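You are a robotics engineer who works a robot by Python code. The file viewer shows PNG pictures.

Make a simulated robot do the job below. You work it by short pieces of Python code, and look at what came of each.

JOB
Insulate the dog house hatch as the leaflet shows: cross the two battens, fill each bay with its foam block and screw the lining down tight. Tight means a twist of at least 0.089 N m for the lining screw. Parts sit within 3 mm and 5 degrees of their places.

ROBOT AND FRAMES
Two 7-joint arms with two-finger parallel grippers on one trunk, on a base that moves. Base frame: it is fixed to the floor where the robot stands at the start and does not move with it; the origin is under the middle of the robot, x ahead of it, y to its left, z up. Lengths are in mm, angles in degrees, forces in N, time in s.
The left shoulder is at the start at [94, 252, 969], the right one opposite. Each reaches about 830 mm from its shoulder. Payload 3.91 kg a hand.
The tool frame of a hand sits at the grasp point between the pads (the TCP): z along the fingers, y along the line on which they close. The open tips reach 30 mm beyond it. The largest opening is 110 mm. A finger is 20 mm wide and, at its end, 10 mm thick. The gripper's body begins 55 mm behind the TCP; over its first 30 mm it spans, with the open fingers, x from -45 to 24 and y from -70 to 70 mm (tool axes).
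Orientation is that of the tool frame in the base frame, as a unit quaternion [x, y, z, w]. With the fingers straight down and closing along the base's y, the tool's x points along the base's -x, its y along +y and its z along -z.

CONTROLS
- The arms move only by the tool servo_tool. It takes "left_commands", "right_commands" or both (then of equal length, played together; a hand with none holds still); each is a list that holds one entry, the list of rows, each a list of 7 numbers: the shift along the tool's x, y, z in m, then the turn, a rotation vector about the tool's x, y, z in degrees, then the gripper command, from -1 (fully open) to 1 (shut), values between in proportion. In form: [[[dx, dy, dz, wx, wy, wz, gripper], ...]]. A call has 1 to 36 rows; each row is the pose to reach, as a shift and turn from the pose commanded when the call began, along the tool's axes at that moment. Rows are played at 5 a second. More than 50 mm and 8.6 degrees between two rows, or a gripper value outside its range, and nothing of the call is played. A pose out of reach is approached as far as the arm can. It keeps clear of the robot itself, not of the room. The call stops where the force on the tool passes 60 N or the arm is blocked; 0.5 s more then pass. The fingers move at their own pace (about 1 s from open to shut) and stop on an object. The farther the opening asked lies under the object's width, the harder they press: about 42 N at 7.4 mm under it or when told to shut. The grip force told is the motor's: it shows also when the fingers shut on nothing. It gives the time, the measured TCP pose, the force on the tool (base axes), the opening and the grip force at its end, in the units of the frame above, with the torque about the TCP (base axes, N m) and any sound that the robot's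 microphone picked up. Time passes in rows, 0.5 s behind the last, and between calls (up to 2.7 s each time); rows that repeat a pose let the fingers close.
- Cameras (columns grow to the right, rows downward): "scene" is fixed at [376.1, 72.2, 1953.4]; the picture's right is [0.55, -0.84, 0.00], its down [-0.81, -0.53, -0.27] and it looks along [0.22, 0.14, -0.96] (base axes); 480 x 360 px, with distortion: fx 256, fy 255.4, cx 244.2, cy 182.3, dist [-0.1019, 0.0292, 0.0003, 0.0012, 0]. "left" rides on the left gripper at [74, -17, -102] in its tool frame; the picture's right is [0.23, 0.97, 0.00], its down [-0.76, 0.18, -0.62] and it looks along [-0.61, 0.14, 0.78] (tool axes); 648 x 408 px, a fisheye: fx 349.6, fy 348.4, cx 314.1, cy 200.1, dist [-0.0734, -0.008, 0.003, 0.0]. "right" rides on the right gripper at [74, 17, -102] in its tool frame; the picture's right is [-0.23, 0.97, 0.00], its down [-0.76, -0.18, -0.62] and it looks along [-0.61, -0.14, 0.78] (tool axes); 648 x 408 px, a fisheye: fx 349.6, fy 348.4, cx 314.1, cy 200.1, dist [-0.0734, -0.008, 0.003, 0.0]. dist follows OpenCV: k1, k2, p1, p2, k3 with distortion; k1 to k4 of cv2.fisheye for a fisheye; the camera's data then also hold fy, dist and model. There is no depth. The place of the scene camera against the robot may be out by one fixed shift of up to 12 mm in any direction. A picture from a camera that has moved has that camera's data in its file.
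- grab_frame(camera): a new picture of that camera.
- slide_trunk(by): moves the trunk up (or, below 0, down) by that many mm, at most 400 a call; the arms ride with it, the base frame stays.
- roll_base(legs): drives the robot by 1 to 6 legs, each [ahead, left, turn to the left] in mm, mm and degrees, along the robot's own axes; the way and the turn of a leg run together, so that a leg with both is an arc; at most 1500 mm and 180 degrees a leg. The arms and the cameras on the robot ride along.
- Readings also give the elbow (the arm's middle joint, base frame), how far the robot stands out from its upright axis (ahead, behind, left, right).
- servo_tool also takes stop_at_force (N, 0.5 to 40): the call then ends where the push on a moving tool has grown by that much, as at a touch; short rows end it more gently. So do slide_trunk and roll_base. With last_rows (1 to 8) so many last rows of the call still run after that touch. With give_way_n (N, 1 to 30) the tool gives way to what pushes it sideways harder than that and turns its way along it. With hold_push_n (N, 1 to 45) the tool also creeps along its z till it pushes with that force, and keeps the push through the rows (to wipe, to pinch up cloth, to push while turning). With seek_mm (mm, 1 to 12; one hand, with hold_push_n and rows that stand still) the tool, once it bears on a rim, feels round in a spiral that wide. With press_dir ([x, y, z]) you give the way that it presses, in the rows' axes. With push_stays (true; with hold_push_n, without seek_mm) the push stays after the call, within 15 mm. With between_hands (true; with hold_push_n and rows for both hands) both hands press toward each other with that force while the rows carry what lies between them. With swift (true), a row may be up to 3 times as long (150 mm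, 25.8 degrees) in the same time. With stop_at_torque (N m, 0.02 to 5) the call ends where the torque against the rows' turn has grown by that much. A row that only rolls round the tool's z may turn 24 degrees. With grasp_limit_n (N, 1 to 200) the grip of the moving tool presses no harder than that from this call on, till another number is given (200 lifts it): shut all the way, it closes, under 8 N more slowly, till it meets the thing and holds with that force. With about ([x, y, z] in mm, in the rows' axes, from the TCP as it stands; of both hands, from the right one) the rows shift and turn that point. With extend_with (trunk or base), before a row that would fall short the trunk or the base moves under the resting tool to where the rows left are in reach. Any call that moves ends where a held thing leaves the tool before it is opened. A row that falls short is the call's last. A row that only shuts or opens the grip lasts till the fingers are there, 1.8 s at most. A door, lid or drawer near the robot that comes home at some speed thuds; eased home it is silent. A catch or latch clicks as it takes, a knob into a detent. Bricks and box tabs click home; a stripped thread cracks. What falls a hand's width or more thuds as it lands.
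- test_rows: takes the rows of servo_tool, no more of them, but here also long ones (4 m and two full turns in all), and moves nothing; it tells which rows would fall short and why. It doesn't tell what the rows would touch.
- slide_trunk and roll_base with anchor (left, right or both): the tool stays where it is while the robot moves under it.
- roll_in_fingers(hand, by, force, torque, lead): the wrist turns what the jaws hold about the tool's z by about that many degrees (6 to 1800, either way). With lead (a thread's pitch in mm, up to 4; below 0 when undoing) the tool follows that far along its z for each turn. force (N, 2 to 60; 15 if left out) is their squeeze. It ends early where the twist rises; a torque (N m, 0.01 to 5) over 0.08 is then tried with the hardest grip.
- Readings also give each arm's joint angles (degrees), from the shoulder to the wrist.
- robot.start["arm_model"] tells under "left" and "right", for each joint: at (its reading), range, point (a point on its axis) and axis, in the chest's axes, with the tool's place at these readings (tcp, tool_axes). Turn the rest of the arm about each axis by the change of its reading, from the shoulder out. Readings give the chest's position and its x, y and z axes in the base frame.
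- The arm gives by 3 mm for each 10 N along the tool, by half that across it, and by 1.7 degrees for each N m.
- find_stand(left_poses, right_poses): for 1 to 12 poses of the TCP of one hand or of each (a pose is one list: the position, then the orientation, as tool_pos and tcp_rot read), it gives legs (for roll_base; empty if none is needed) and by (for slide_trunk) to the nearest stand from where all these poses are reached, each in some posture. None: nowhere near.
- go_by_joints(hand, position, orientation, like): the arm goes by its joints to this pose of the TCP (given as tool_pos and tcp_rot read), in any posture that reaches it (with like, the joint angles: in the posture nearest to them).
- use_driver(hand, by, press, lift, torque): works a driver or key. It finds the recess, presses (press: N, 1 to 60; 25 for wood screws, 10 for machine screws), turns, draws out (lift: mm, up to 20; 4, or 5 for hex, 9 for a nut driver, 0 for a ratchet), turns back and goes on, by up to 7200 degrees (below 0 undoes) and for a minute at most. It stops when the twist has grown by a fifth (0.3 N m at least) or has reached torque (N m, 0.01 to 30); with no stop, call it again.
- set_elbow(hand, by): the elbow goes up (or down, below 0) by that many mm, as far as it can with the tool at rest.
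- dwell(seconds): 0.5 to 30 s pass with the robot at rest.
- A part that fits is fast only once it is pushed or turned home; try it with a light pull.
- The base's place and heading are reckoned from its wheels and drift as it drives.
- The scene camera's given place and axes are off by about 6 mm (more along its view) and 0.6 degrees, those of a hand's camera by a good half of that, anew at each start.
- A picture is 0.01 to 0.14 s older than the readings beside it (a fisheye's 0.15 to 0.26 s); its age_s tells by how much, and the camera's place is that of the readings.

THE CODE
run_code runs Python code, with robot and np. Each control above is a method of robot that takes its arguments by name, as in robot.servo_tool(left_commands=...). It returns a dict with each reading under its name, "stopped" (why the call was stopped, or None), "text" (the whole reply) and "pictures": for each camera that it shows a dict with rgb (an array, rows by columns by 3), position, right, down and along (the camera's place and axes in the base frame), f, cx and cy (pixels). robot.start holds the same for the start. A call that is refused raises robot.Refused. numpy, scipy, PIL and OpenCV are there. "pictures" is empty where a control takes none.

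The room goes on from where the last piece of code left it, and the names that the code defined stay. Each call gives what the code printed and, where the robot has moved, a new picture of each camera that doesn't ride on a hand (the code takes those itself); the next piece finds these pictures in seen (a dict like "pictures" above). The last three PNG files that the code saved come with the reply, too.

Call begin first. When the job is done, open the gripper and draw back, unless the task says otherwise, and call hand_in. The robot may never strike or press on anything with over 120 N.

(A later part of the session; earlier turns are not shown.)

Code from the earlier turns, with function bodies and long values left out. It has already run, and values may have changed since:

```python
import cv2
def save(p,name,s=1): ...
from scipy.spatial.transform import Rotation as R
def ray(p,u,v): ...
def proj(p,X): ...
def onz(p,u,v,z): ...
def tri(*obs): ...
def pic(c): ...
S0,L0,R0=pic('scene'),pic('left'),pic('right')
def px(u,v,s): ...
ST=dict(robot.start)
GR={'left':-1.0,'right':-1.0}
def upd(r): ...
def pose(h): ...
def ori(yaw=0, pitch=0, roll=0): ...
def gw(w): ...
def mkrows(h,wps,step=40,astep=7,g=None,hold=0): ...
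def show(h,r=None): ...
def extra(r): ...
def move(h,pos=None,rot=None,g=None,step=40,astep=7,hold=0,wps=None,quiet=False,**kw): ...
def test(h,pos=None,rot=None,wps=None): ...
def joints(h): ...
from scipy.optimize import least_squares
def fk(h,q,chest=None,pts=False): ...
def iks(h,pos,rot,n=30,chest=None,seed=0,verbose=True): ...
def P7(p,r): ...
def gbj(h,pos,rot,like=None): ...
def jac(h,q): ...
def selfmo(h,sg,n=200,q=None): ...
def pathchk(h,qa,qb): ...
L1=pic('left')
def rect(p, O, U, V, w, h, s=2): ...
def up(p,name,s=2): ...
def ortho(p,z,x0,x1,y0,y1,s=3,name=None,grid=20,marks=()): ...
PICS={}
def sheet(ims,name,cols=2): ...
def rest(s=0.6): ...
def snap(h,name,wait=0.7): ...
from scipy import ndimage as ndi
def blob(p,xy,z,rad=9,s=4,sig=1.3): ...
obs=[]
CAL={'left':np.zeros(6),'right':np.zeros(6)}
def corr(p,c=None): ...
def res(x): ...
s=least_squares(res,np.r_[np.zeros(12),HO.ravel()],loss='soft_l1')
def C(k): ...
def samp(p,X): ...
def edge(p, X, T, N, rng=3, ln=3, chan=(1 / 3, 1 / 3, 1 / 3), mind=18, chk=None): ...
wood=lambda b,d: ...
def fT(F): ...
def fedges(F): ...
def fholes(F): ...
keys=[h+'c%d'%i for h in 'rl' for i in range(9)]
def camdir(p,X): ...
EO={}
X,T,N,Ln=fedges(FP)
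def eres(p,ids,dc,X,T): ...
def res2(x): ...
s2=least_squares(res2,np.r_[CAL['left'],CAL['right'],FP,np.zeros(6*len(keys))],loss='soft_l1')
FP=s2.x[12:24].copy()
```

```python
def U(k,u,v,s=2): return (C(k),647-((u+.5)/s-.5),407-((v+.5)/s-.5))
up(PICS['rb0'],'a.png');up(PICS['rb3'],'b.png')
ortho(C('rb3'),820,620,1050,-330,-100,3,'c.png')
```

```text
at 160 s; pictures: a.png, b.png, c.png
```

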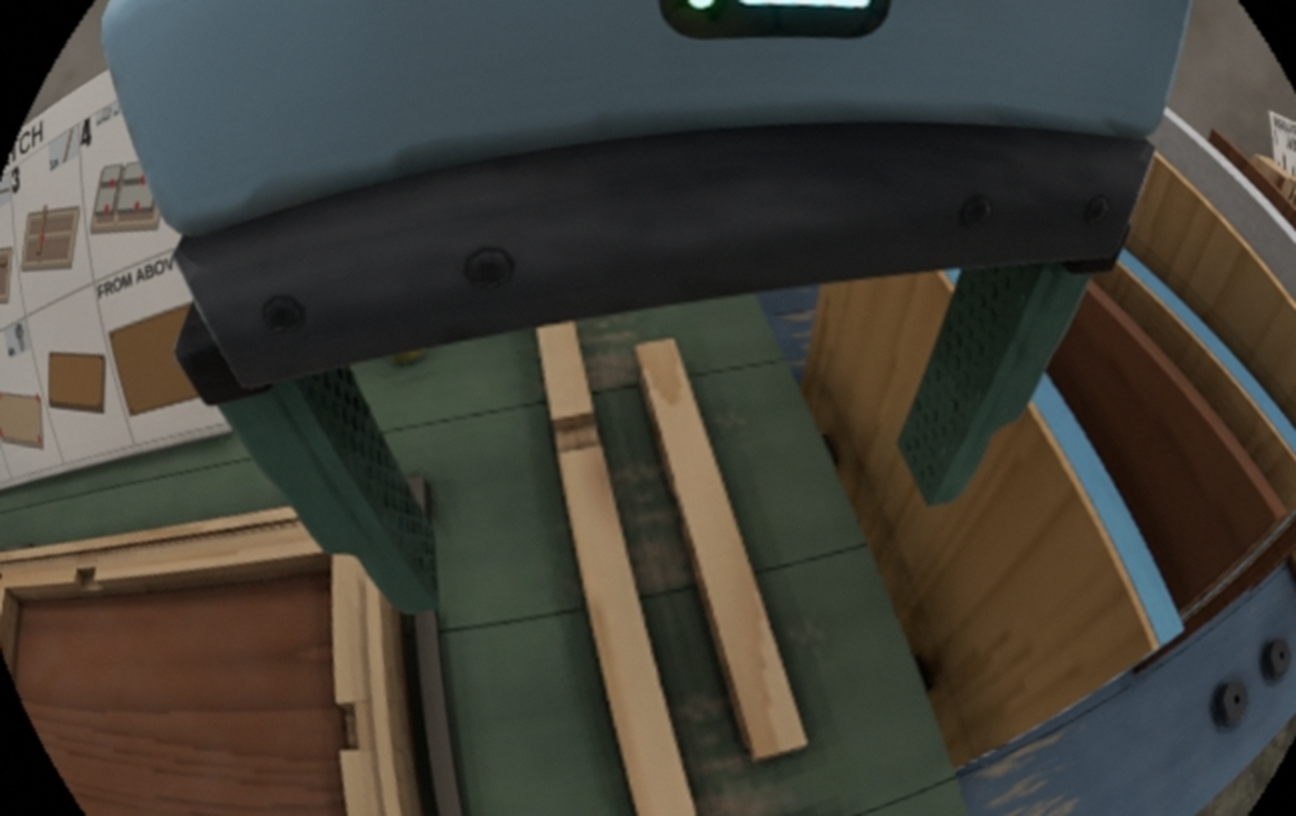

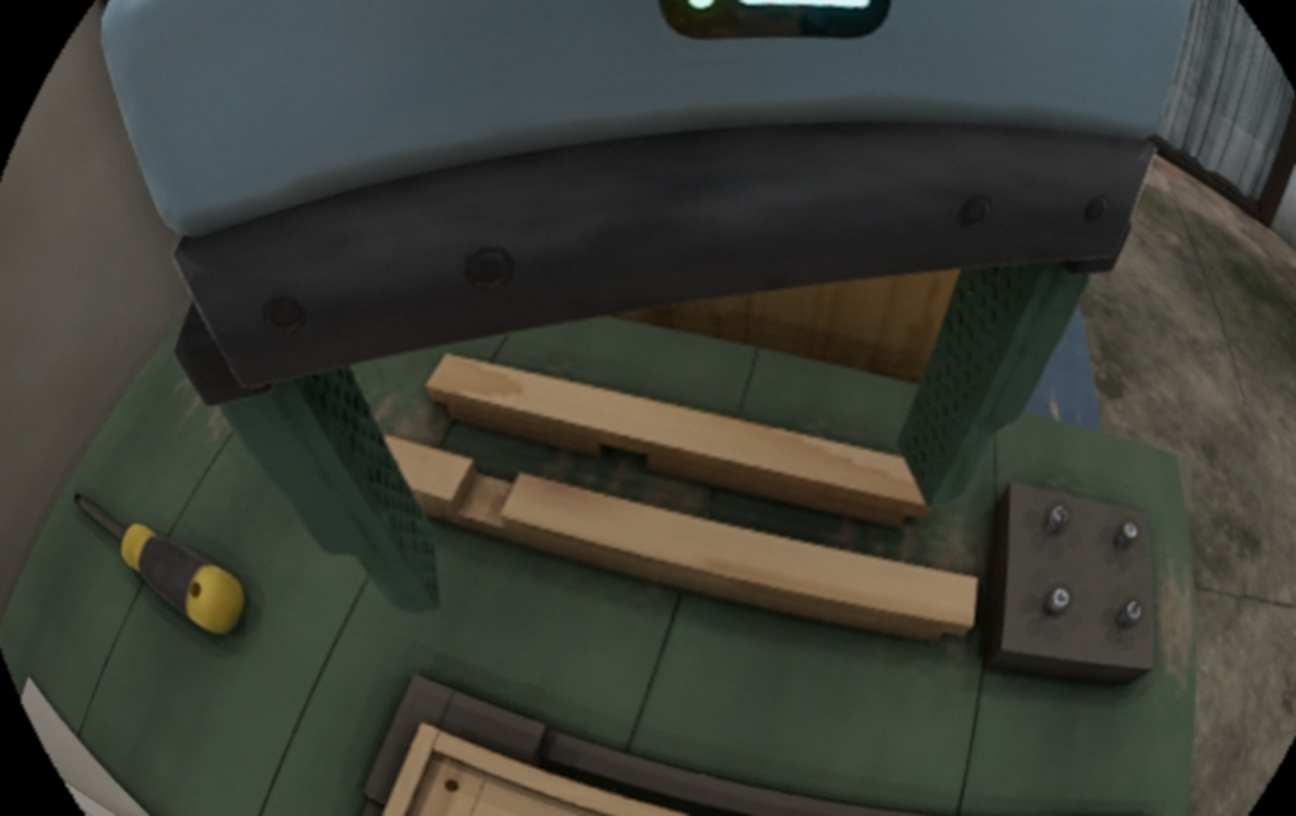

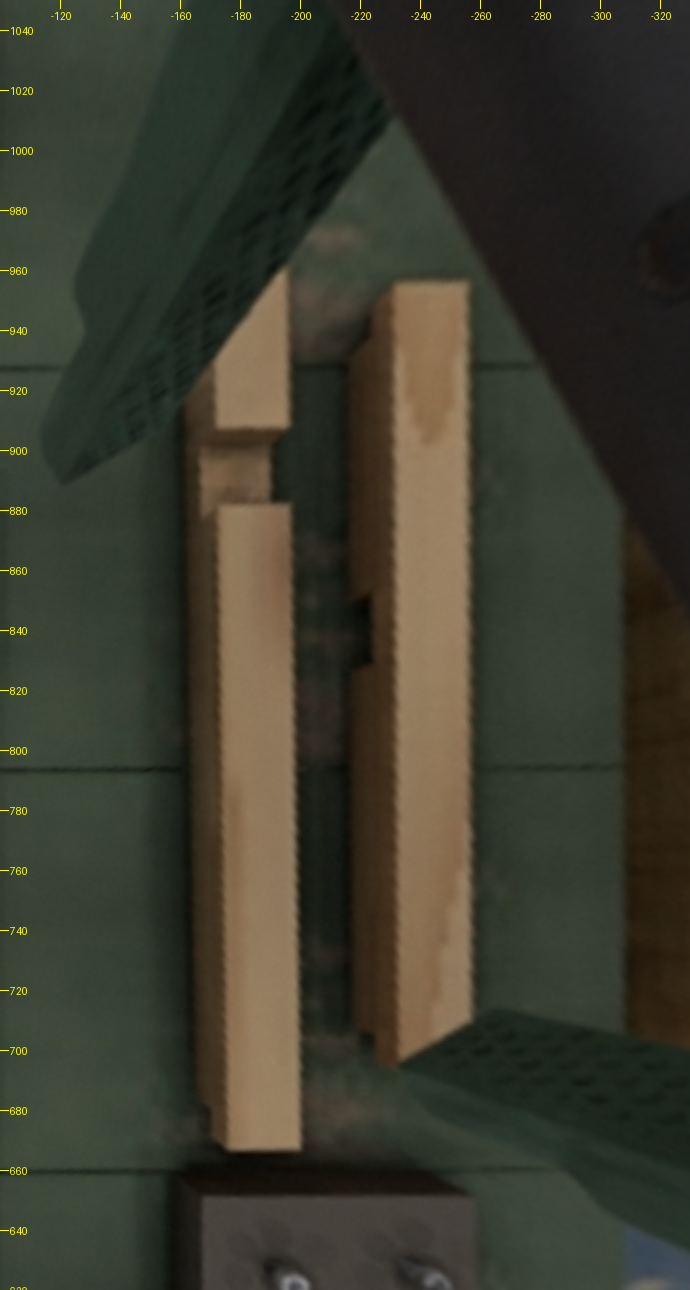

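```python
print('short far L',tri(U('rb0',636,346),U('rb1',689,485),U('rb3',426,386)))
print('short far R',tri(U('rb0',673,339),U('rb1',737,477),U('rb3',448,355)))
print('short near L',tri(U('rb0',754,757),U('rb2',674,337),U('rb3',928,508)))
print('long notch',tri(U('rb0',558,451),U('rb1',597,648),U('rb3',502,515)))
print('long near L',tri(U('rb2',553,405),U('rb3',974,625)))
print('table seam',tri(U('rb0',866,546),U('rb1',968,738)))
for a,b in [((601,459),(1058,599)),((722,436),(1058,516)),((624,568),(1131,611)),((758,540),(1128,532))]: print('screw',tri(U('rb2',*a),U('rb3',*b)))
print('block',tri(U('rb2',537,439),U('rb3',997,650)),tri(U('rb2',763,400),U('rb3',1010,483)),tri(U('rb2',570,657),U('rb3',1153,668)))
print('panel',tri(U('rb0',1160,647),(S0,*px(1131,758,3))),tri(U('rb1',1058,350),(S0,*px(1213,569,3))))
print('driver tip',tri(U('rb3',77,496),(corr(dict(L1,hand='left')),647-(1082.5/2-.5),407-(517.5/2-.5))))
def rectedges(G,nl=9):
    # G: cx,cy,z,yaw,halfL,halfW ; long axis along local x. bright inside
    a,b=G[4],G[5];E=[]
    for sg in(1,-1):
        for x in np.linspace(-a+10,a-10,nl): E.append(([x,sg*b,0],[1,0,0],[0,sg,0],4))
        for y in np.linspace(-b+6,b-6,3): E.append(([sg*a,y,0],[0,1,0],[sg,0,0],3))
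    o,r=fT(G);X=np.array([e[0] for e in E],float);T=np.array([e[1] for e in E],float);N=np.array([e[2] for e in E],float)
    return o+r.apply(X),r.apply(T),r.apply(N),[e[3] for e in E]
def fitrect(G,ks,chk=lambda b,d:b[0]>95 and b[0]>b[1]+10,ef=rectedges,rng=3,prior=None,mind=18,it=2):
    G=np.array(G,float)
    for _ in range(it):
        X,T,N,Ln=ef(G);E={};ps={k:C(k) for k in ks}
        for k in ks:
            o=[(i,edge(ps[k],X[i],T[i],N[i],rng,Ln[i],chk=chk,mind=mind)) for i in range(len(X))];o=[(i,e) for i,e in o if e is not None]
            if o: E[k]=(np.array([i for i,e in o]),camdir(ps[k],np.array([e for i,e in o])))
        G0=G.copy();pr=np.array(prior if prior is not None else [20]*len(G),float)
        def f(g):
            X,T,N,Ln=ef(g);return np.concatenate([eres(ps[k],*E[k],X,T)/.4 for k in E]+[(g-G0)/pr])
        s=least_squares(f,G,loss='soft_l1');G=s.x
    print('fit',G,'n',{k:len(E[k][0]) for k in E},'med',np.median(np.abs(s.fun)).round(2)*.4)
    return G
BL=fitrect([843,-183,824,0.7,180,12],['rb0','rb1','rb2','rb3'],rng=4)
BS=fitrect([822,-240,824,0,130,12],['rb0','rb1','rb2','rb3'],rng=4)
```

```text
short far L (array([ 952.7, -228.7,  822.7]), [1.0, 0.9, 0.5])
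short far R (array([ 951.7, -252.2,  823.5]), [0.3, 0.5, 0.3])
short near L (array([ 694.6, -228.5,  823. ]), [0.9, 0.6, 1.1])
long notch (array([ 878.7, -170.4,  825.8]), [0.3, 0.7, 1.0])
long near L (array([ 667.3, -173.4,  824.5]), [0.9, 0.9])
table seam (array([ 795.3, -325.9,  798.3]), [0.0, 0.0])
screw (array([ 629.8, -187.7,  834.9]), [1.0, 1.0])
screw (array([ 630.3, -231.6,  835. ]), [1.0, 1.0])
screw (array([ 586.1, -187.9,  835.1]), [1.2, 1.2])
screw (array([ 586.2, -231.8,  835. ]), [0.8, 0.8])
block (array([ 653.7, -165. ,  821.9]), [0.7, 0.7]) (array([ 652.3, -254.7,  822.9]), [0.2, 0.2]) (array([ 562.9, -165.2,  824.5]), [1.1, 1.1])
panel (array([ 657.5, -373.4,  927. ]), [0.4, 0.4]) (array([ 924.5, -357.3,  946.2]), [22.2, 22.2])
driver tip (array([1193.3,  -75.3,  808.8]), [1.9, 1.9])
fit [ 845.77 -182.1   826.28    0.85  180.12   12.05] n {'rb0': 14, 'rb1': 13, 'rb2': 5, 'rb3': 12} med 0.11599999999999999
fit [ 822.02 -240.07  825.47    0.31  129.91   12.08] n {'rb0': 24, 'rb1': 14, 'rb2': 5, 'rb3': 20} med 0.16000000000000003
at 160 s; pictures: none, as the robot has not moved
```

```python
def rel(h,d=(0,0,0),w=(0,0,0),n=None,g=None,hold=0,step=30,quiet=False,about=None,**kw):
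    # relative move in base axes (mm, rotation vector in degrees), from the commanded pose
    if g is not None: GR[h]=g
    p0,r0=pose(h);d=r0.inv().apply(np.array(d,float));w=r0.inv().apply(np.array(w,float))
    if n is None: n=max(1,int(np.ceil(max(np.linalg.norm(d)/step,np.linalg.norm(w)/6))))
    rows=[[float(x) for x in list(d*i/n/1000)+list(w*i/n)+[GR[h]]] for i in range(1,n+1)];rows+=[rows[-1]]*hold
    if about is not None: kw['about']=[float(x) for x in r0.inv().apply(np.array(about,float)-p0)]
    r=upd(robot.servo_tool(**{h+'_commands':[rows]},**kw))
    if not quiet:
        show(h)
        for l in r['text'].split('\n'):
            if not any(l.startswith(k+':') for k in robot.start.keys()) and 'joints allow' not in l: print('   >',l)
    return r
def grip(h,w,hold=1,**kw): return rel(h,g=gw(w),hold=hold,**kw)
move('right',[780,-130,900],ori(0,0),g=1);joints('right')
move('right',[780,-130,845],ori(0,0))
rel('right',(0,0,-25),n=25,stop_at_force=3)
rest();show('right');p=snap('right','t0',0);print(p['position'])
rel('right',(0,0,40))
```

```text
right t 162.5 pos [ 780.4 -130.1  899.4] ypr [ 0.1 -0.2 -0.2] F [0.1, 0.2, 0.5] M [-0.01, 0.01, 0.0] w 0.3 gf 31.0 stop None
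   > right joints allow a turn about the tool's z of: [120.0, -220.0]
right [114.2, 40.0, -104.1, 87.9, 90.9, -76.5, 47.6] elbow [556.7, -331.3, 1160.4] chest [265.7, 112.1, 1175.7] trunk [-426.0, 88.0] base [228.1, 115.3, -0.1]
right t 163.4 pos [ 780.7 -131.   845.3] ypr [ 0.1  0.2 -0. ] F [0.1, 0.9, -0.4] M [0.02, 0.03, -0.01] w 0.3 gf 32.0 stop None
   > right joints allow a turn about the tool's z of: [120.0, -220.0]
right t 167.8 pos [ 780.5 -130.9  830.1] ypr [ 0.1  0.2 -0. ] F [-0.9, -0.8, 0.1] M [0.0, 0.04, -0.01] w 0.3 gf 31.7 stop stopped in row 19 (right hand): the force on the tool changed by as much as was asked; the commanded pose now lies on the row's line, as far along as the tool got
   > stopped in row 19 (right hand): the force on the tool changed by as much as was asked; the commanded pose now lies on the row's line, as far along as the tool got
right t 168.3 pos [ 780.5 -131.   830. ] ypr [0.  0.2 0. ] F [-0.5, 0.1, 0.2] M [0.01, 0.01, 0.02] w 0.3 gf 31.7 stop None
[ 706.  -112.3  931.2]
right t 169.1 pos [ 780.7 -130.7  869.8] ypr [-0.   0.2  0.1] F [0.4, 0.1, 0.8] M [0.02, 0.01, 0.0] w 0.3 gf 31.8 stop None
at 169 s; pictures: scene
```

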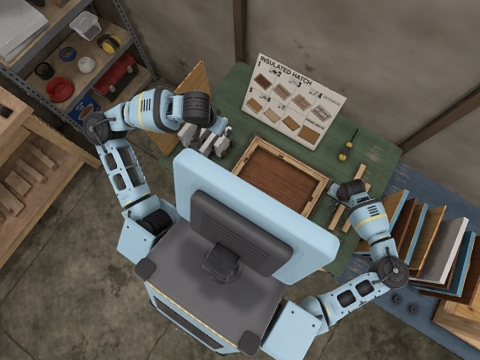

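```python
move('right',[845.8,-182.1,880],ori(0.85,0),g=gw(44),hold=2)
p=snap('right','g0');show('right');up(p,'a.png')
fitrect(BL,['g0'],prior=[20,20,.01,20,.01,.01])
ortho(C('g0'),824,780,980,-280,-100,5,'b.png',10)
```

```text
right t 170.3 pos [ 844.6 -182.3  880.7] ypr [ 0.7  0.1 -0. ] F [0.1, 0.8, 0.2] M [0.01, 0.0, -0.02] w 44.3 gf 0.1 stop None
   > left_mean force: [0.09, -0.56, 0.18]
   > right_mean force: [0.99, -0.53, -0.03]
   > right joints allow a turn about the tool's z of: [140.0, -200.0]
right t 171.0 pos [ 844.8 -182.2  880.6] ypr [ 0.6  0.1 -0. ] F [0.2, 0.2, 0.4] M [-0.01, -0.01, 0.03] w 44.3 gf 0.1 stop None
fit [ 845.77 -182.37  826.28    0.99  180.12   12.05] n {'g0': 8} med 0.18400000000000002
at 171 s; pictures: scene, a.png, b.png
```

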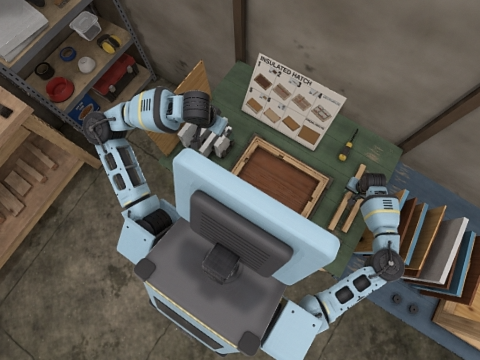

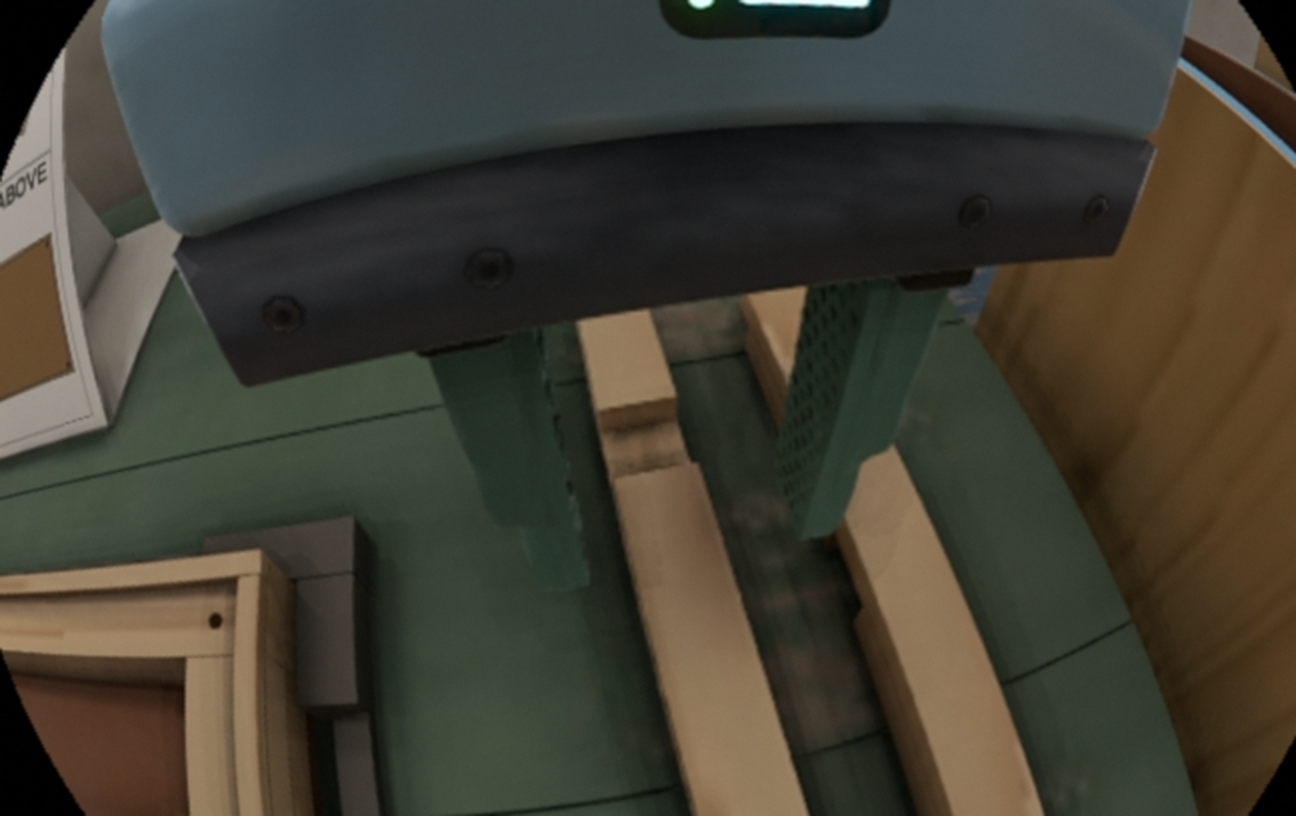

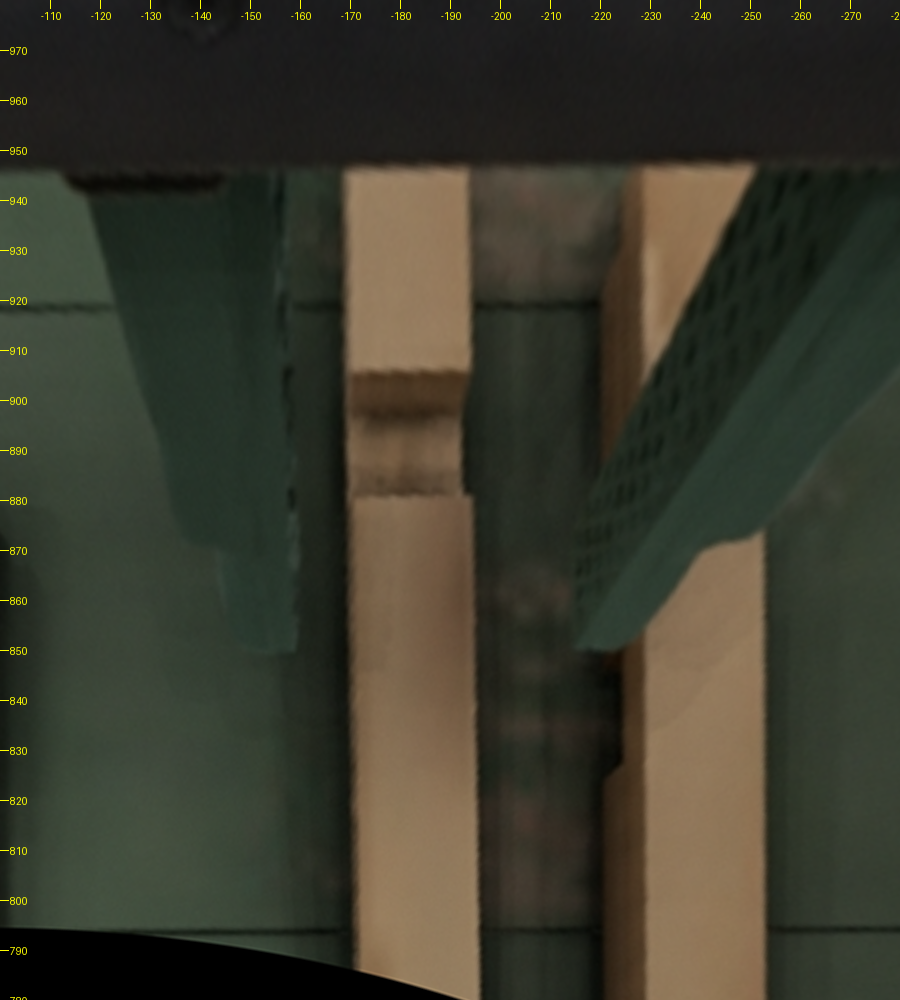

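```python
rel('right',(2,0,-45),w=(0,0,0.2),n=6,stop_at_force=6)
grip('right',0,hold=2)
p=snap('right','g1');show('right')
rel('right',(0,0,70),n=5)
p=snap('right','g2');show('right');print(ST.get('right_mean force'));up(p,'a.png')
```

```text
right t 173.2 pos [ 847.  -182.   834.1] ypr [ 1.   0.1 -0. ] F [0.0, 0.3, 0.4] M [-0.02, 0.01, 0.05] w 44.3 gf 0.0 stop None
right t 174.4 pos [ 846.9 -181.8  834.2] ypr [ 1.   0.1 -0. ] F [0.2, 0.0, -0.3] M [-0.01, -0.07, 0.03] w 23.0 gf 41.8 stop None
   > left_mean force: [-0.05, -0.2, 0.03]
   > right_mean force: [0.09, -0.05, 0.14]
right t 175.1 pos [ 846.9 -181.8  834.2] ypr [ 1.1  0.2 -0. ] F [0.1, 0.6, -0.1] M [0.01, -0.06, 0.08] w 23.0 gf 42.5 stop None
right t 176.5 pos [ 847.8 -181.8  906.5] ypr [ 1.   0.2 -0. ] F [-1.0, 0.2, -1.2] M [0.02, 0.0, 0.0] w 23.0 gf 42.2 stop None
right t 177.2 pos [ 847.9 -181.6  906.2] ypr [ 1.   0.1 -0. ] F [0.3, 0.5, -0.4] M [0.0, -0.03, -0.01] w 23.0 gf 42.4 stop None
[-0.39, -0.16, -0.9]
at 177 s; pictures: scene, a.png
```

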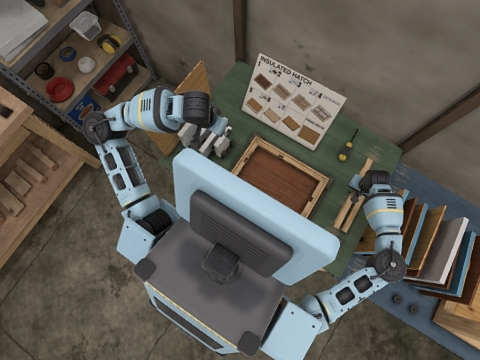

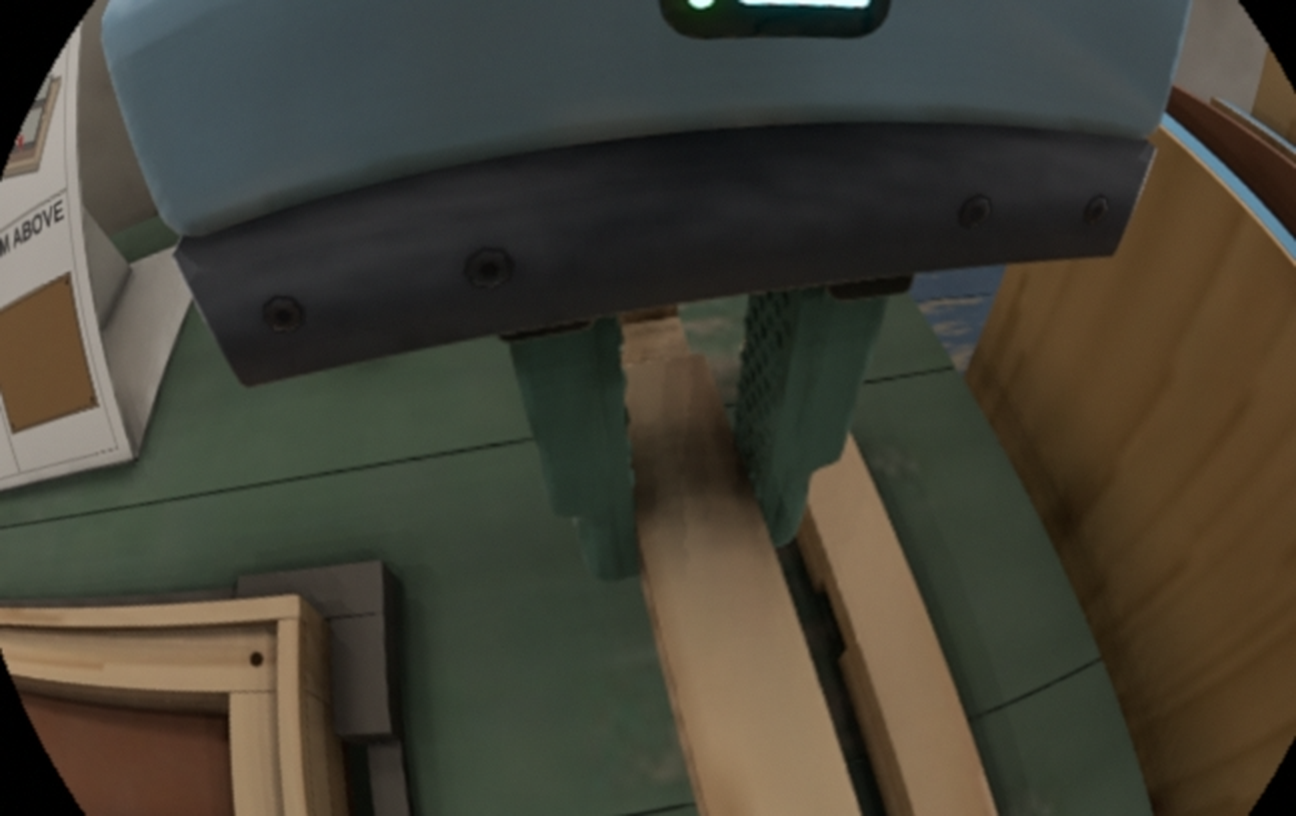

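```python
move('right',[736,60,915],ori(1,0),step=30)
move('right',[736.3,131.2,900],ori(90.2,0),step=30,astep=5);joints('right')
move('right',[736.3,131.2,869],ori(90.2,0),step=10)
p=snap('right','h0');show('right');up(p,'a.png')
ortho(C('h0'),830,580,860,40,340,3.5,'b.png')
test('left',[720,380,960],ori(-90,0))
```

```text
right t 179.5 pos [736.8  61.2 913.6] ypr [ 1.   0.2 -0.1] F [-0.6, 0.0, -1.2] M [-0.01, 0.0, 0.01] w 23.0 gf 42.4 stop None
   > right joints allow a turn about the tool's z of: [100.0, -240.0]
right t 183.5 pos [736.  130.9 900. ] ypr [90.  -0.2  0.2] F [0.5, -1.1, -0.5] M [-0.01, 0.01, 0.01] w 23.0 gf 42.3 stop None
   > right joints allow a turn about the tool's z of: [190.0, -150.0]
right [113.3, 6.4, -101.5, 79.2, 91.6, -78.7, -17.2] elbow [620.2, -150.9, 1152.0] chest [267.6, 112.4, 1170.9] trunk [-424.0, 90.0] base [228.1, 115.3, -0.1]
right t 184.6 pos [736.  130.1 869.7] ypr [90.5  0.   0.2] F [0.0, 0.3, -1.0] M [-0.02, -0.02, 0.0] w 23.0 gf 42.1 stop None
   > right joints allow a turn about the tool's z of: [190.0, -150.0]
right t 185.3 pos [736.2 130.1 869.4] ypr [90.5  0.   0.2] F [0.1, 0.8, -1.8] M [-0.02, 0.0, 0.02] w 23.0 gf 42.4 stop None
every row is in reach
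at 185 s; pictures: scene, a.png, b.png
```

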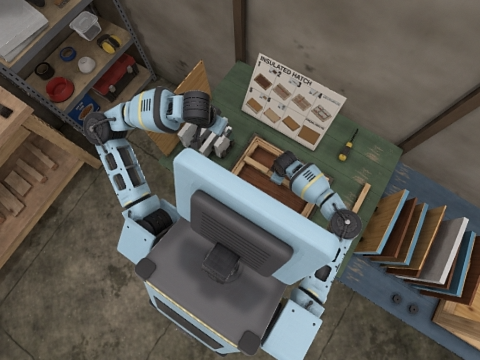

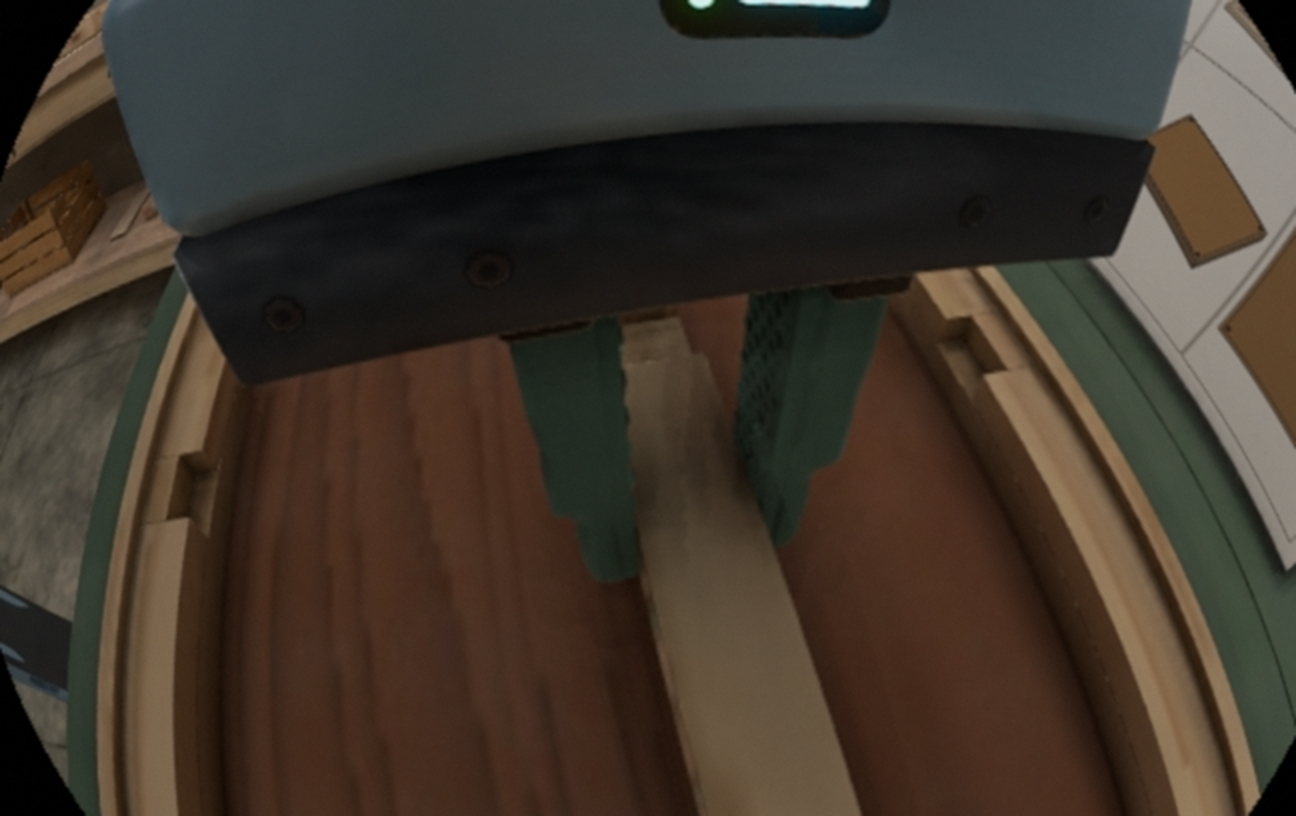

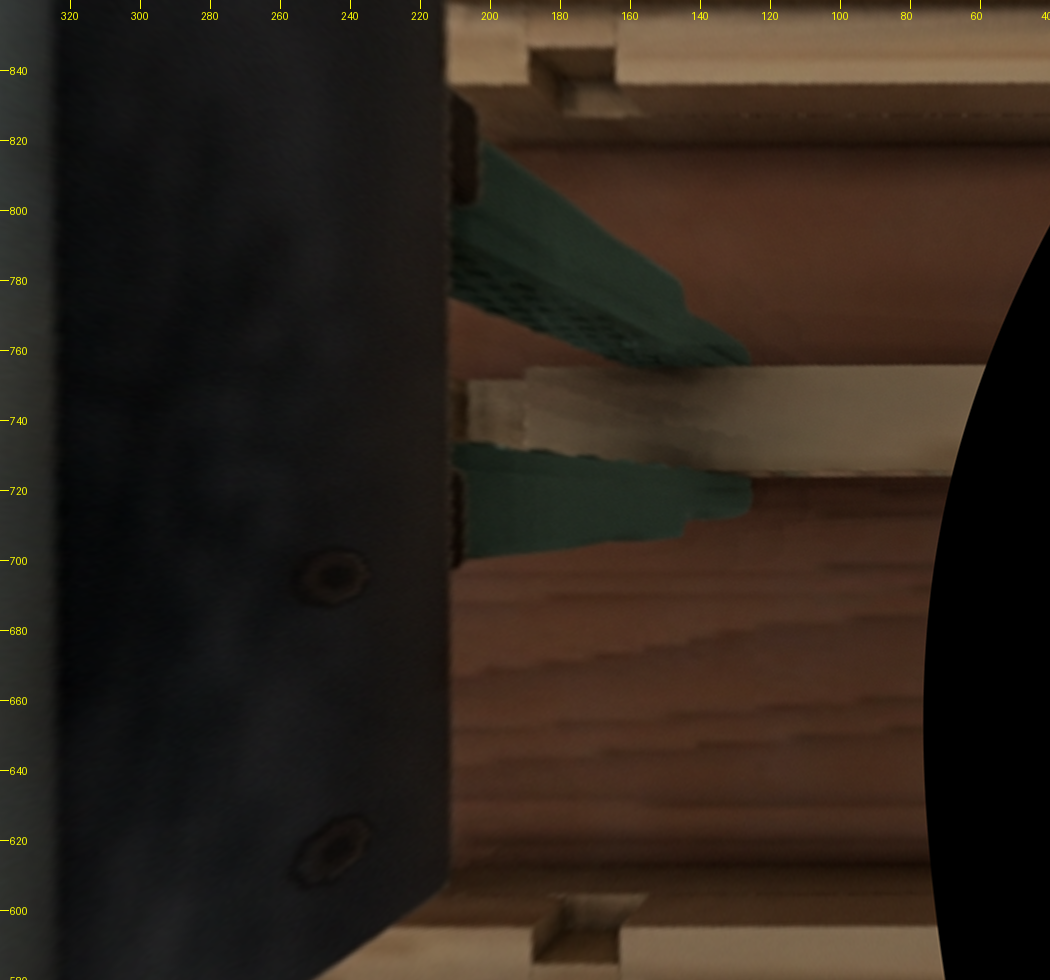

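```python
move('left',[725,320,1060],ori(-90,0),quiet=True);joints('left')
move('left',[725,300,950],ori(-90,0),quiet=True);joints('left')
p=snap('left','h1');up(p,'a.png');show('right')
move('left',[700,320,950],ori(-10,0),quiet=True);joints('left')
p=snap('left','h2');up(p,'b.png');show('right')
```

```text
left [131.2, 42.2, -97.5, 101.6, 102.9, -91.6, -31.4] elbow [541.5, 565.6, 1235.4] chest [267.0, 111.9, 1171.2] trunk [-424.0, 90.0] base [228.2, 115.3, -0.1]
left [119.5, 40.3, -100.9, 103.4, 92.0, -81.6, -27.3] elbow [559.1, 555.8, 1182.1] chest [267.0, 112.0, 1171.2] trunk [-424.0, 90.0] base [228.2, 115.3, -0.1]
right t 190.1 pos [736.1 130.1 869.4] ypr [90.5  0.   0.2] F [-1.3, -0.8, -1.1] M [0.01, 0.0, 0.0] w 23.0 gf 41.6 stop None
left [120.8, 45.2, -102.4, 109.6, 92.1, -81.1, 53.7] elbow [535.3, 579.2, 1186.0] chest [265.8, 111.4, 1170.5] trunk [-424.0, 90.0] base [228.1, 115.3, -0.1]
right t 193.5 pos [736.1 130.1 869.4] ypr [90.5  0.   0.2] F [0.2, 0.3, -0.6] M [0.01, 0.0, 0.01] w 23.0 gf 42.1 stop None
at 194 s; pictures: scene, a.png, b.png
```

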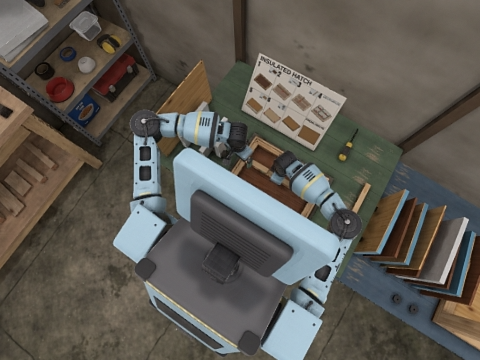

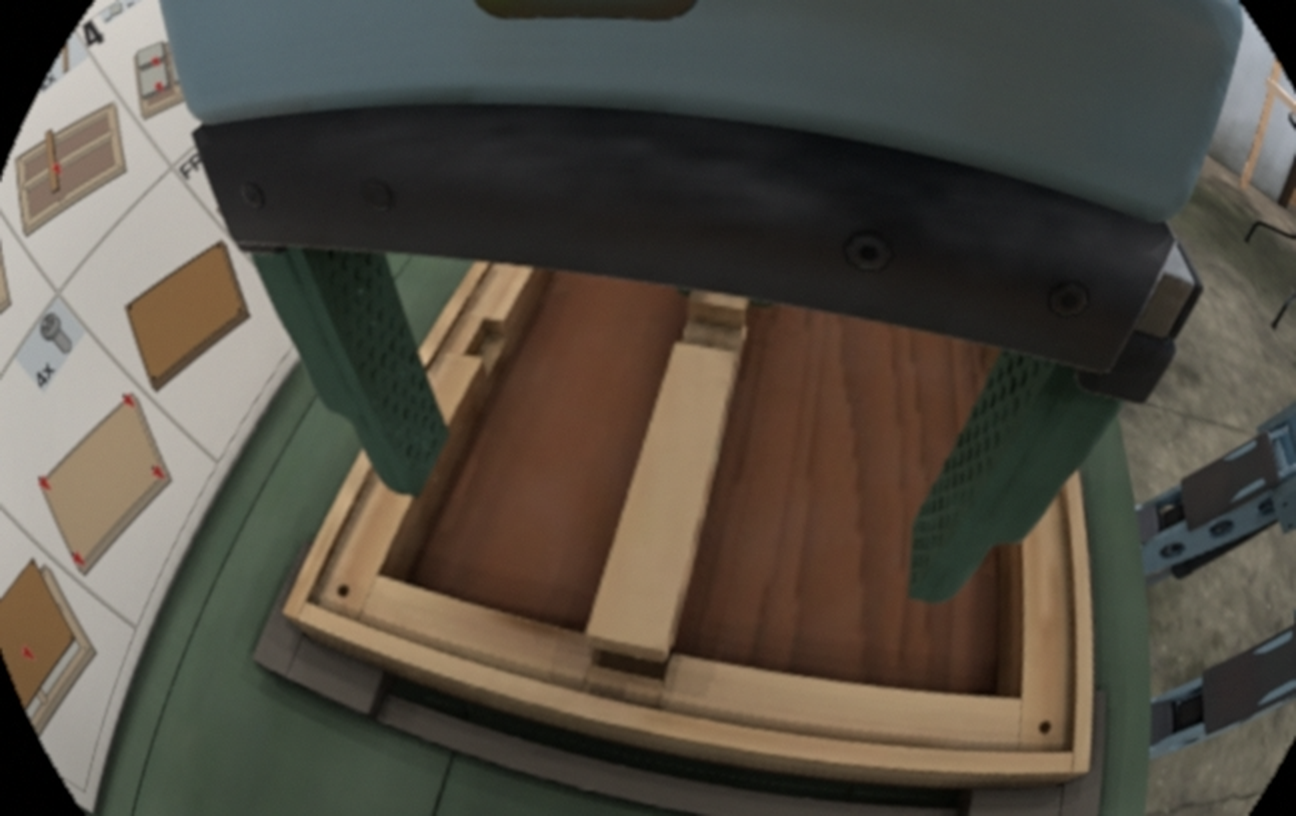

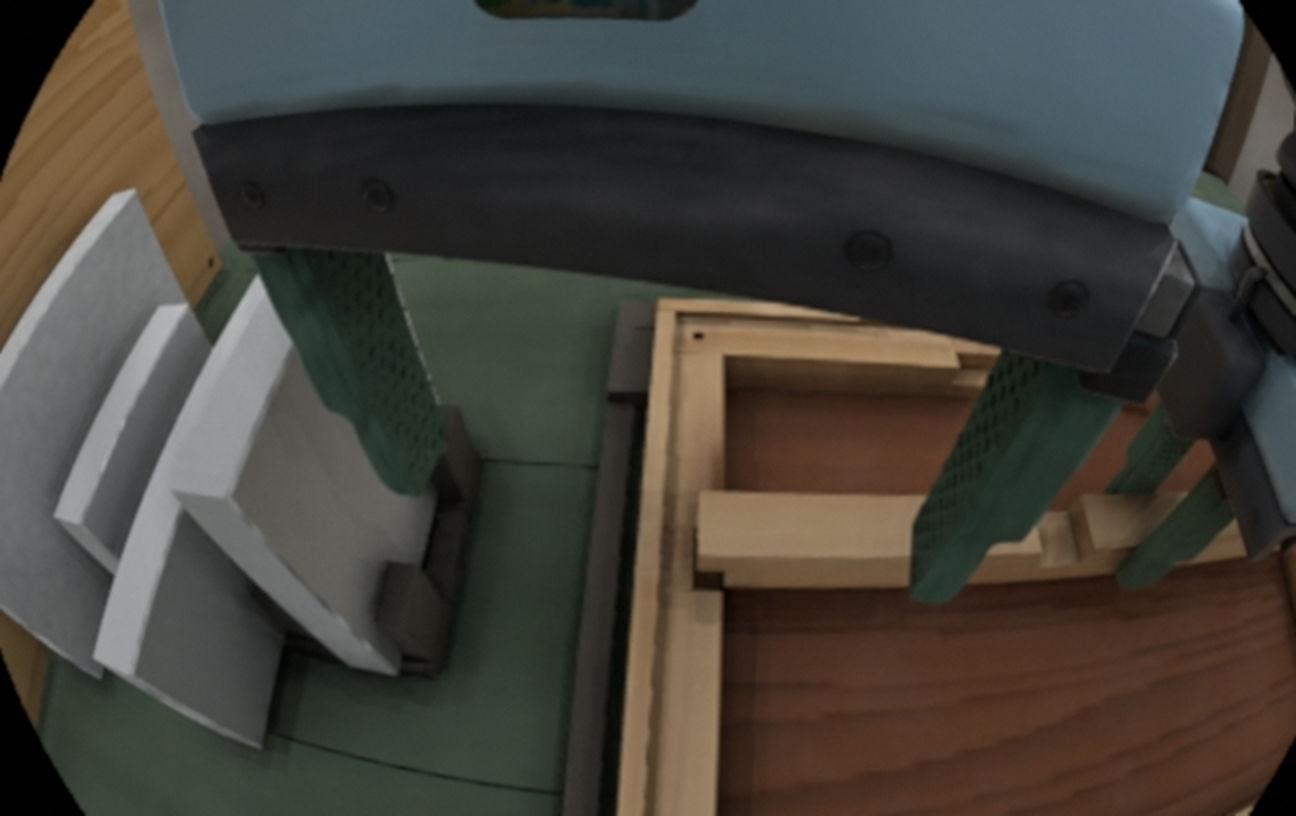

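```python
def C(k):
    p=PICS[k];return corr(p,CAL[p['hand']]+p.get('fix',0))
def loc(k,skip=None,holes=True,verbose=True,edges=True):
    P=PICS[k];P['fix']=np.zeros(6)
    for it in range(2):
        p=C(k);X,T,N,Ln=fedges(FP)
        o=[(i,edge(p,X[i],T[i],N[i],2.5 if it==0 else 1.5,Ln[i],chk=lambda b,d:b[0]>70 and b[0]>b[1]+8 and d[0]>d[1]+3)) for i in range(len(X)) if edges and not(skip and skip(X[i]))]
        o=[(i,e) for i,e in o if e is not None]
        ids=np.array([i for i,e in o],int);dc=camdir(p,np.array([e for i,e in o]).reshape(-1,3))
        H=fholes(FP);ho=[]
        if holes:
            for j in range(4):
                uv=proj(p,H[j])
                if not(8<uv[0]<640 and 8<uv[1]<400): continue
                Xh,sc,col=blob(p,H[j],H[j][2],rad=3)
                if sc>6 and col[0]>80 and col[0]>col[1]+10: ho.append((j,proj(p,Xh)))
        def f(c):
            q=corr(P,CAL[P['hand']]+c)
            return np.concatenate([eres(q,ids,dc,X,T)/.25]+[(proj(q,H[j])-uv)/.25 for j,uv in ho]+[c[:3]/.7,c[3:]/.1])
        s=least_squares(f,P['fix'],loss='soft_l1');P['fix']=s.x
    if verbose: print(k,'fix',s.x,'n',len(ids),len(ho),'med',round(np.median(np.abs(s.fun))*.25,2))
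def tof(X):
    o,r=fT(FP);return r.inv().apply(np.array(X,float)-o)
def fromf(X):
    o,r=fT(FP);return o+r.apply(np.array(X,float))
for k in('h0','h1','h2'): loc(k,skip=lambda X:abs(tof(X)[0]-20)<40 and abs(tof(X)[1])>150)
G=fitrect([736,130,859.3,90.4,180,12],['h0','h1','h2'],prior=[20,20,20,20,.01,20],chk=lambda b,d:b[0]>70 and b[0]>b[1]+5,rng=2.5)
print(tof(G[:3]),G[3]-FP[3])
ortho(C('h1'),859.3,700,775,160,330,7,'a.png',10);ortho(C('h2'),859.3,690,775,160,330,7,'b.png',10)
```

```text
h0 fix [-0.57  0.3   1.14  0.04 -0.02  0.01] n 17 0 med 0.08
h1 fix [-0.92 -0.76  0.61 -0.   -0.05 -0.  ] n 16 2 med 0.09
h2 fix [-0.31  0.42 -0.09 -0.04 -0.02 -0.06] n 11 1 med 0.11
fit [735.24 130.74 858.81  90.21 180.    12.44] n {'h0': 2, 'h1': 11, 'h2': 7} med 0.15600000000000003
[18.84 -0.43 28.76] 89.9947095836515
at 194 s; pictures: a.png, b.png
```

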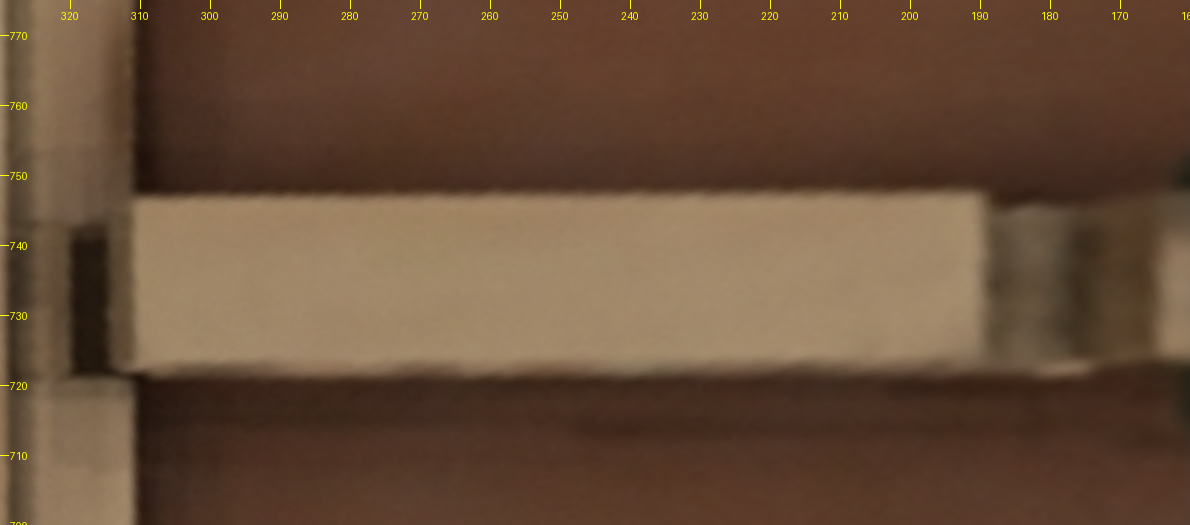

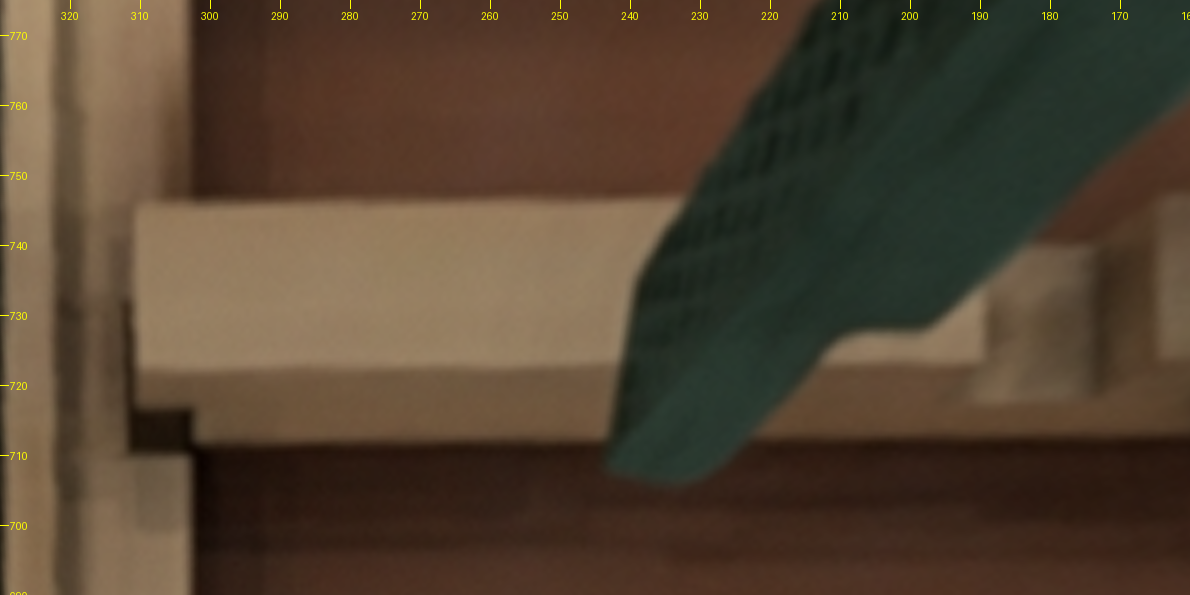

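```python
rel('right',(0.7,0.4,0),hold=1)
rel('right',(0,0,-30),n=30,stop_at_force=4)
p=snap('left','h3');up(p,'a.png');show('right');print(ST['right_mean force'])
```

```text
right t 194.0 pos [736.2 130.  868.9] ypr [90.5  0.   0.2] F [-0.5, -0.3, -1.1] M [-0.02, 0.0, -0.02] w 23.0 gf 41.9 stop None
right t 200.4 pos [737.4 130.7 840.9] ypr [90.2  0.2 -0. ] F [-0.2, -1.5, 2.9] M [0.15, -0.01, 0.01] w 23.0 gf 41.7 stop None
right t 201.1 pos [737.4 130.7 840.9] ypr [90.2  0.2 -0. ] F [-0.2, 1.0, 2.8] M [-0.41, -0.02, -0.09] w 23.0 gf 41.9 stop None
[0.07, -0.22, 2.55]
at 201 s; pictures: scene, a.png
```

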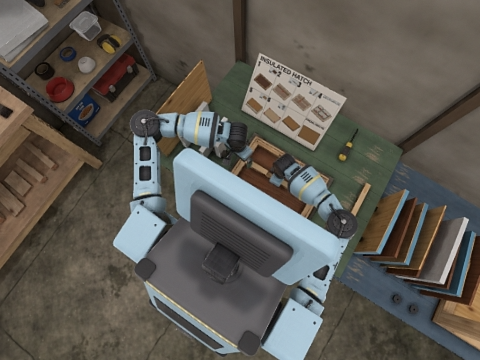

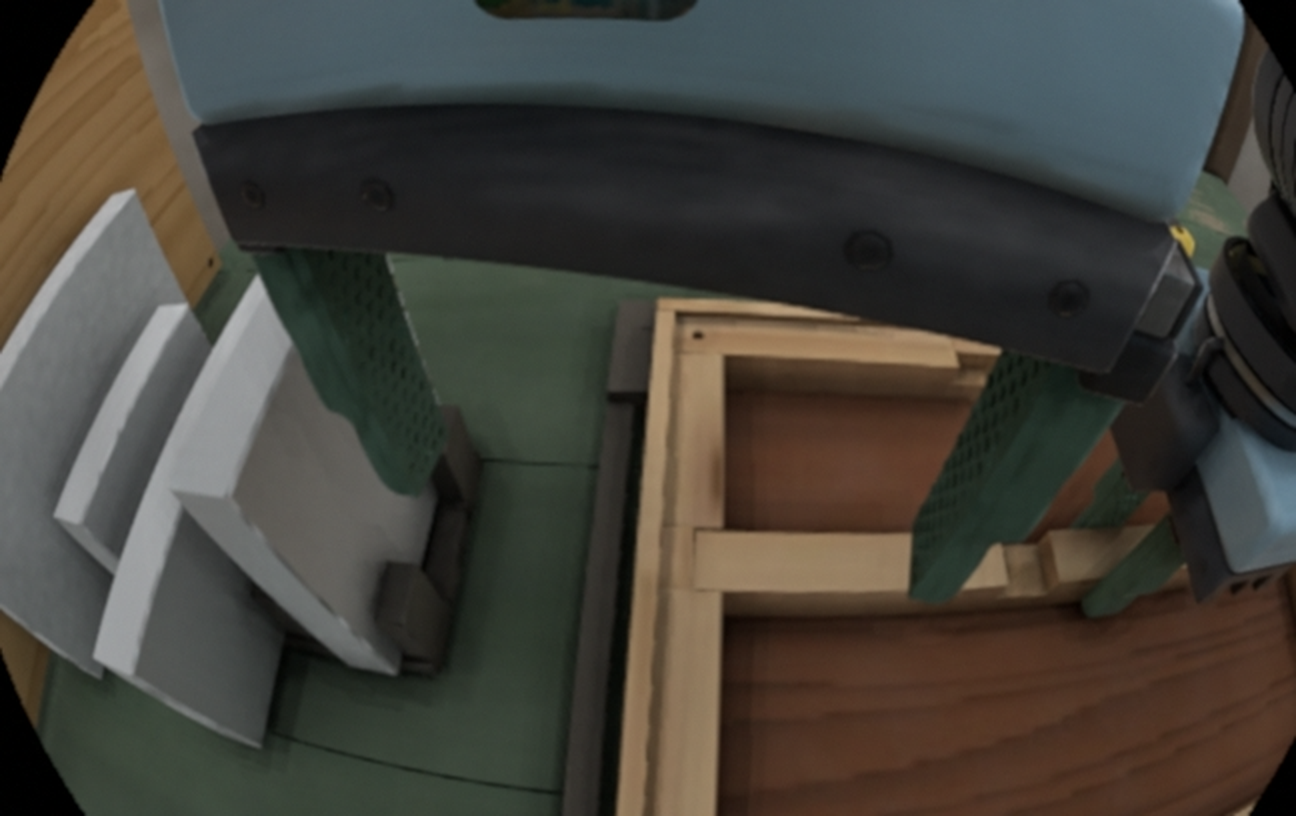

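```python
rel('right',(0,0,-4),n=8,stop_at_force=12)
rel('right',(0,0,2),n=2)
grip('right',44,hold=1)
rel('right',(0,0,80))
move('left',[660,380,1200],ori(0,15),quiet=True);joints('left')
move('right',[700,40,980],ori(0,0),g=gw(110),quiet=True)
p=snap('right','h4');up(p,'a.png');loc('h4',skip=lambda X:abs(tof(X)[0]-20)<20 and abs(tof(X)[1])>150)
ortho(C('h4'),830,640,880,-90,340,3,'b.png')
```

```text
right t 202.9 pos [737.4 130.7 840.9] ypr [90.2  0.1 -0.1] F [-1.0, -2.7, 10.8] M [-0.03, 0.03, 0.01] w 23.0 gf 41.7 stop None
right t 203.5 pos [737.4 130.7 840.9] ypr [90.2  0.1 -0.1] F [-0.4, -0.7, 6.6] M [-0.01, 0.0, -0.02] w 23.0 gf 42.0 stop None
right t 204.7 pos [737.4 130.6 841.1] ypr [90.2  0.1  0.1] F [-0.3, 0.0, 0.3] M [0.0, 0.01, 0.0] w 44.0 gf 0.1 stop None
   > left_mean force: [-0.15, 0.02, 0.15]
   > right_mean force: [-0.18, 0.39, -0.04]
right t 205.8 pos [736.6 129.7 917. ] ypr [90.2  0.1  0.1] F [1.1, -0.2, -0.3] M [0.01, -0.03, 0.0] w 44.0 gf 0.1 stop None
left [147.1, 56.7, -88.3, 115.4, 106.3, -100.7, 60.3] elbow [461.6, 628.7, 1278.7] chest [266.9, 112.0, 1170.1] trunk [-424.0, 90.0] base [228.1, 115.3, -0.1]
h4 fix [-0.26 -0.43 -0.34  0.07  0.05  0.06] n 24 2 med 0.09
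at 211 s; pictures: scene, a.png, b.png
```

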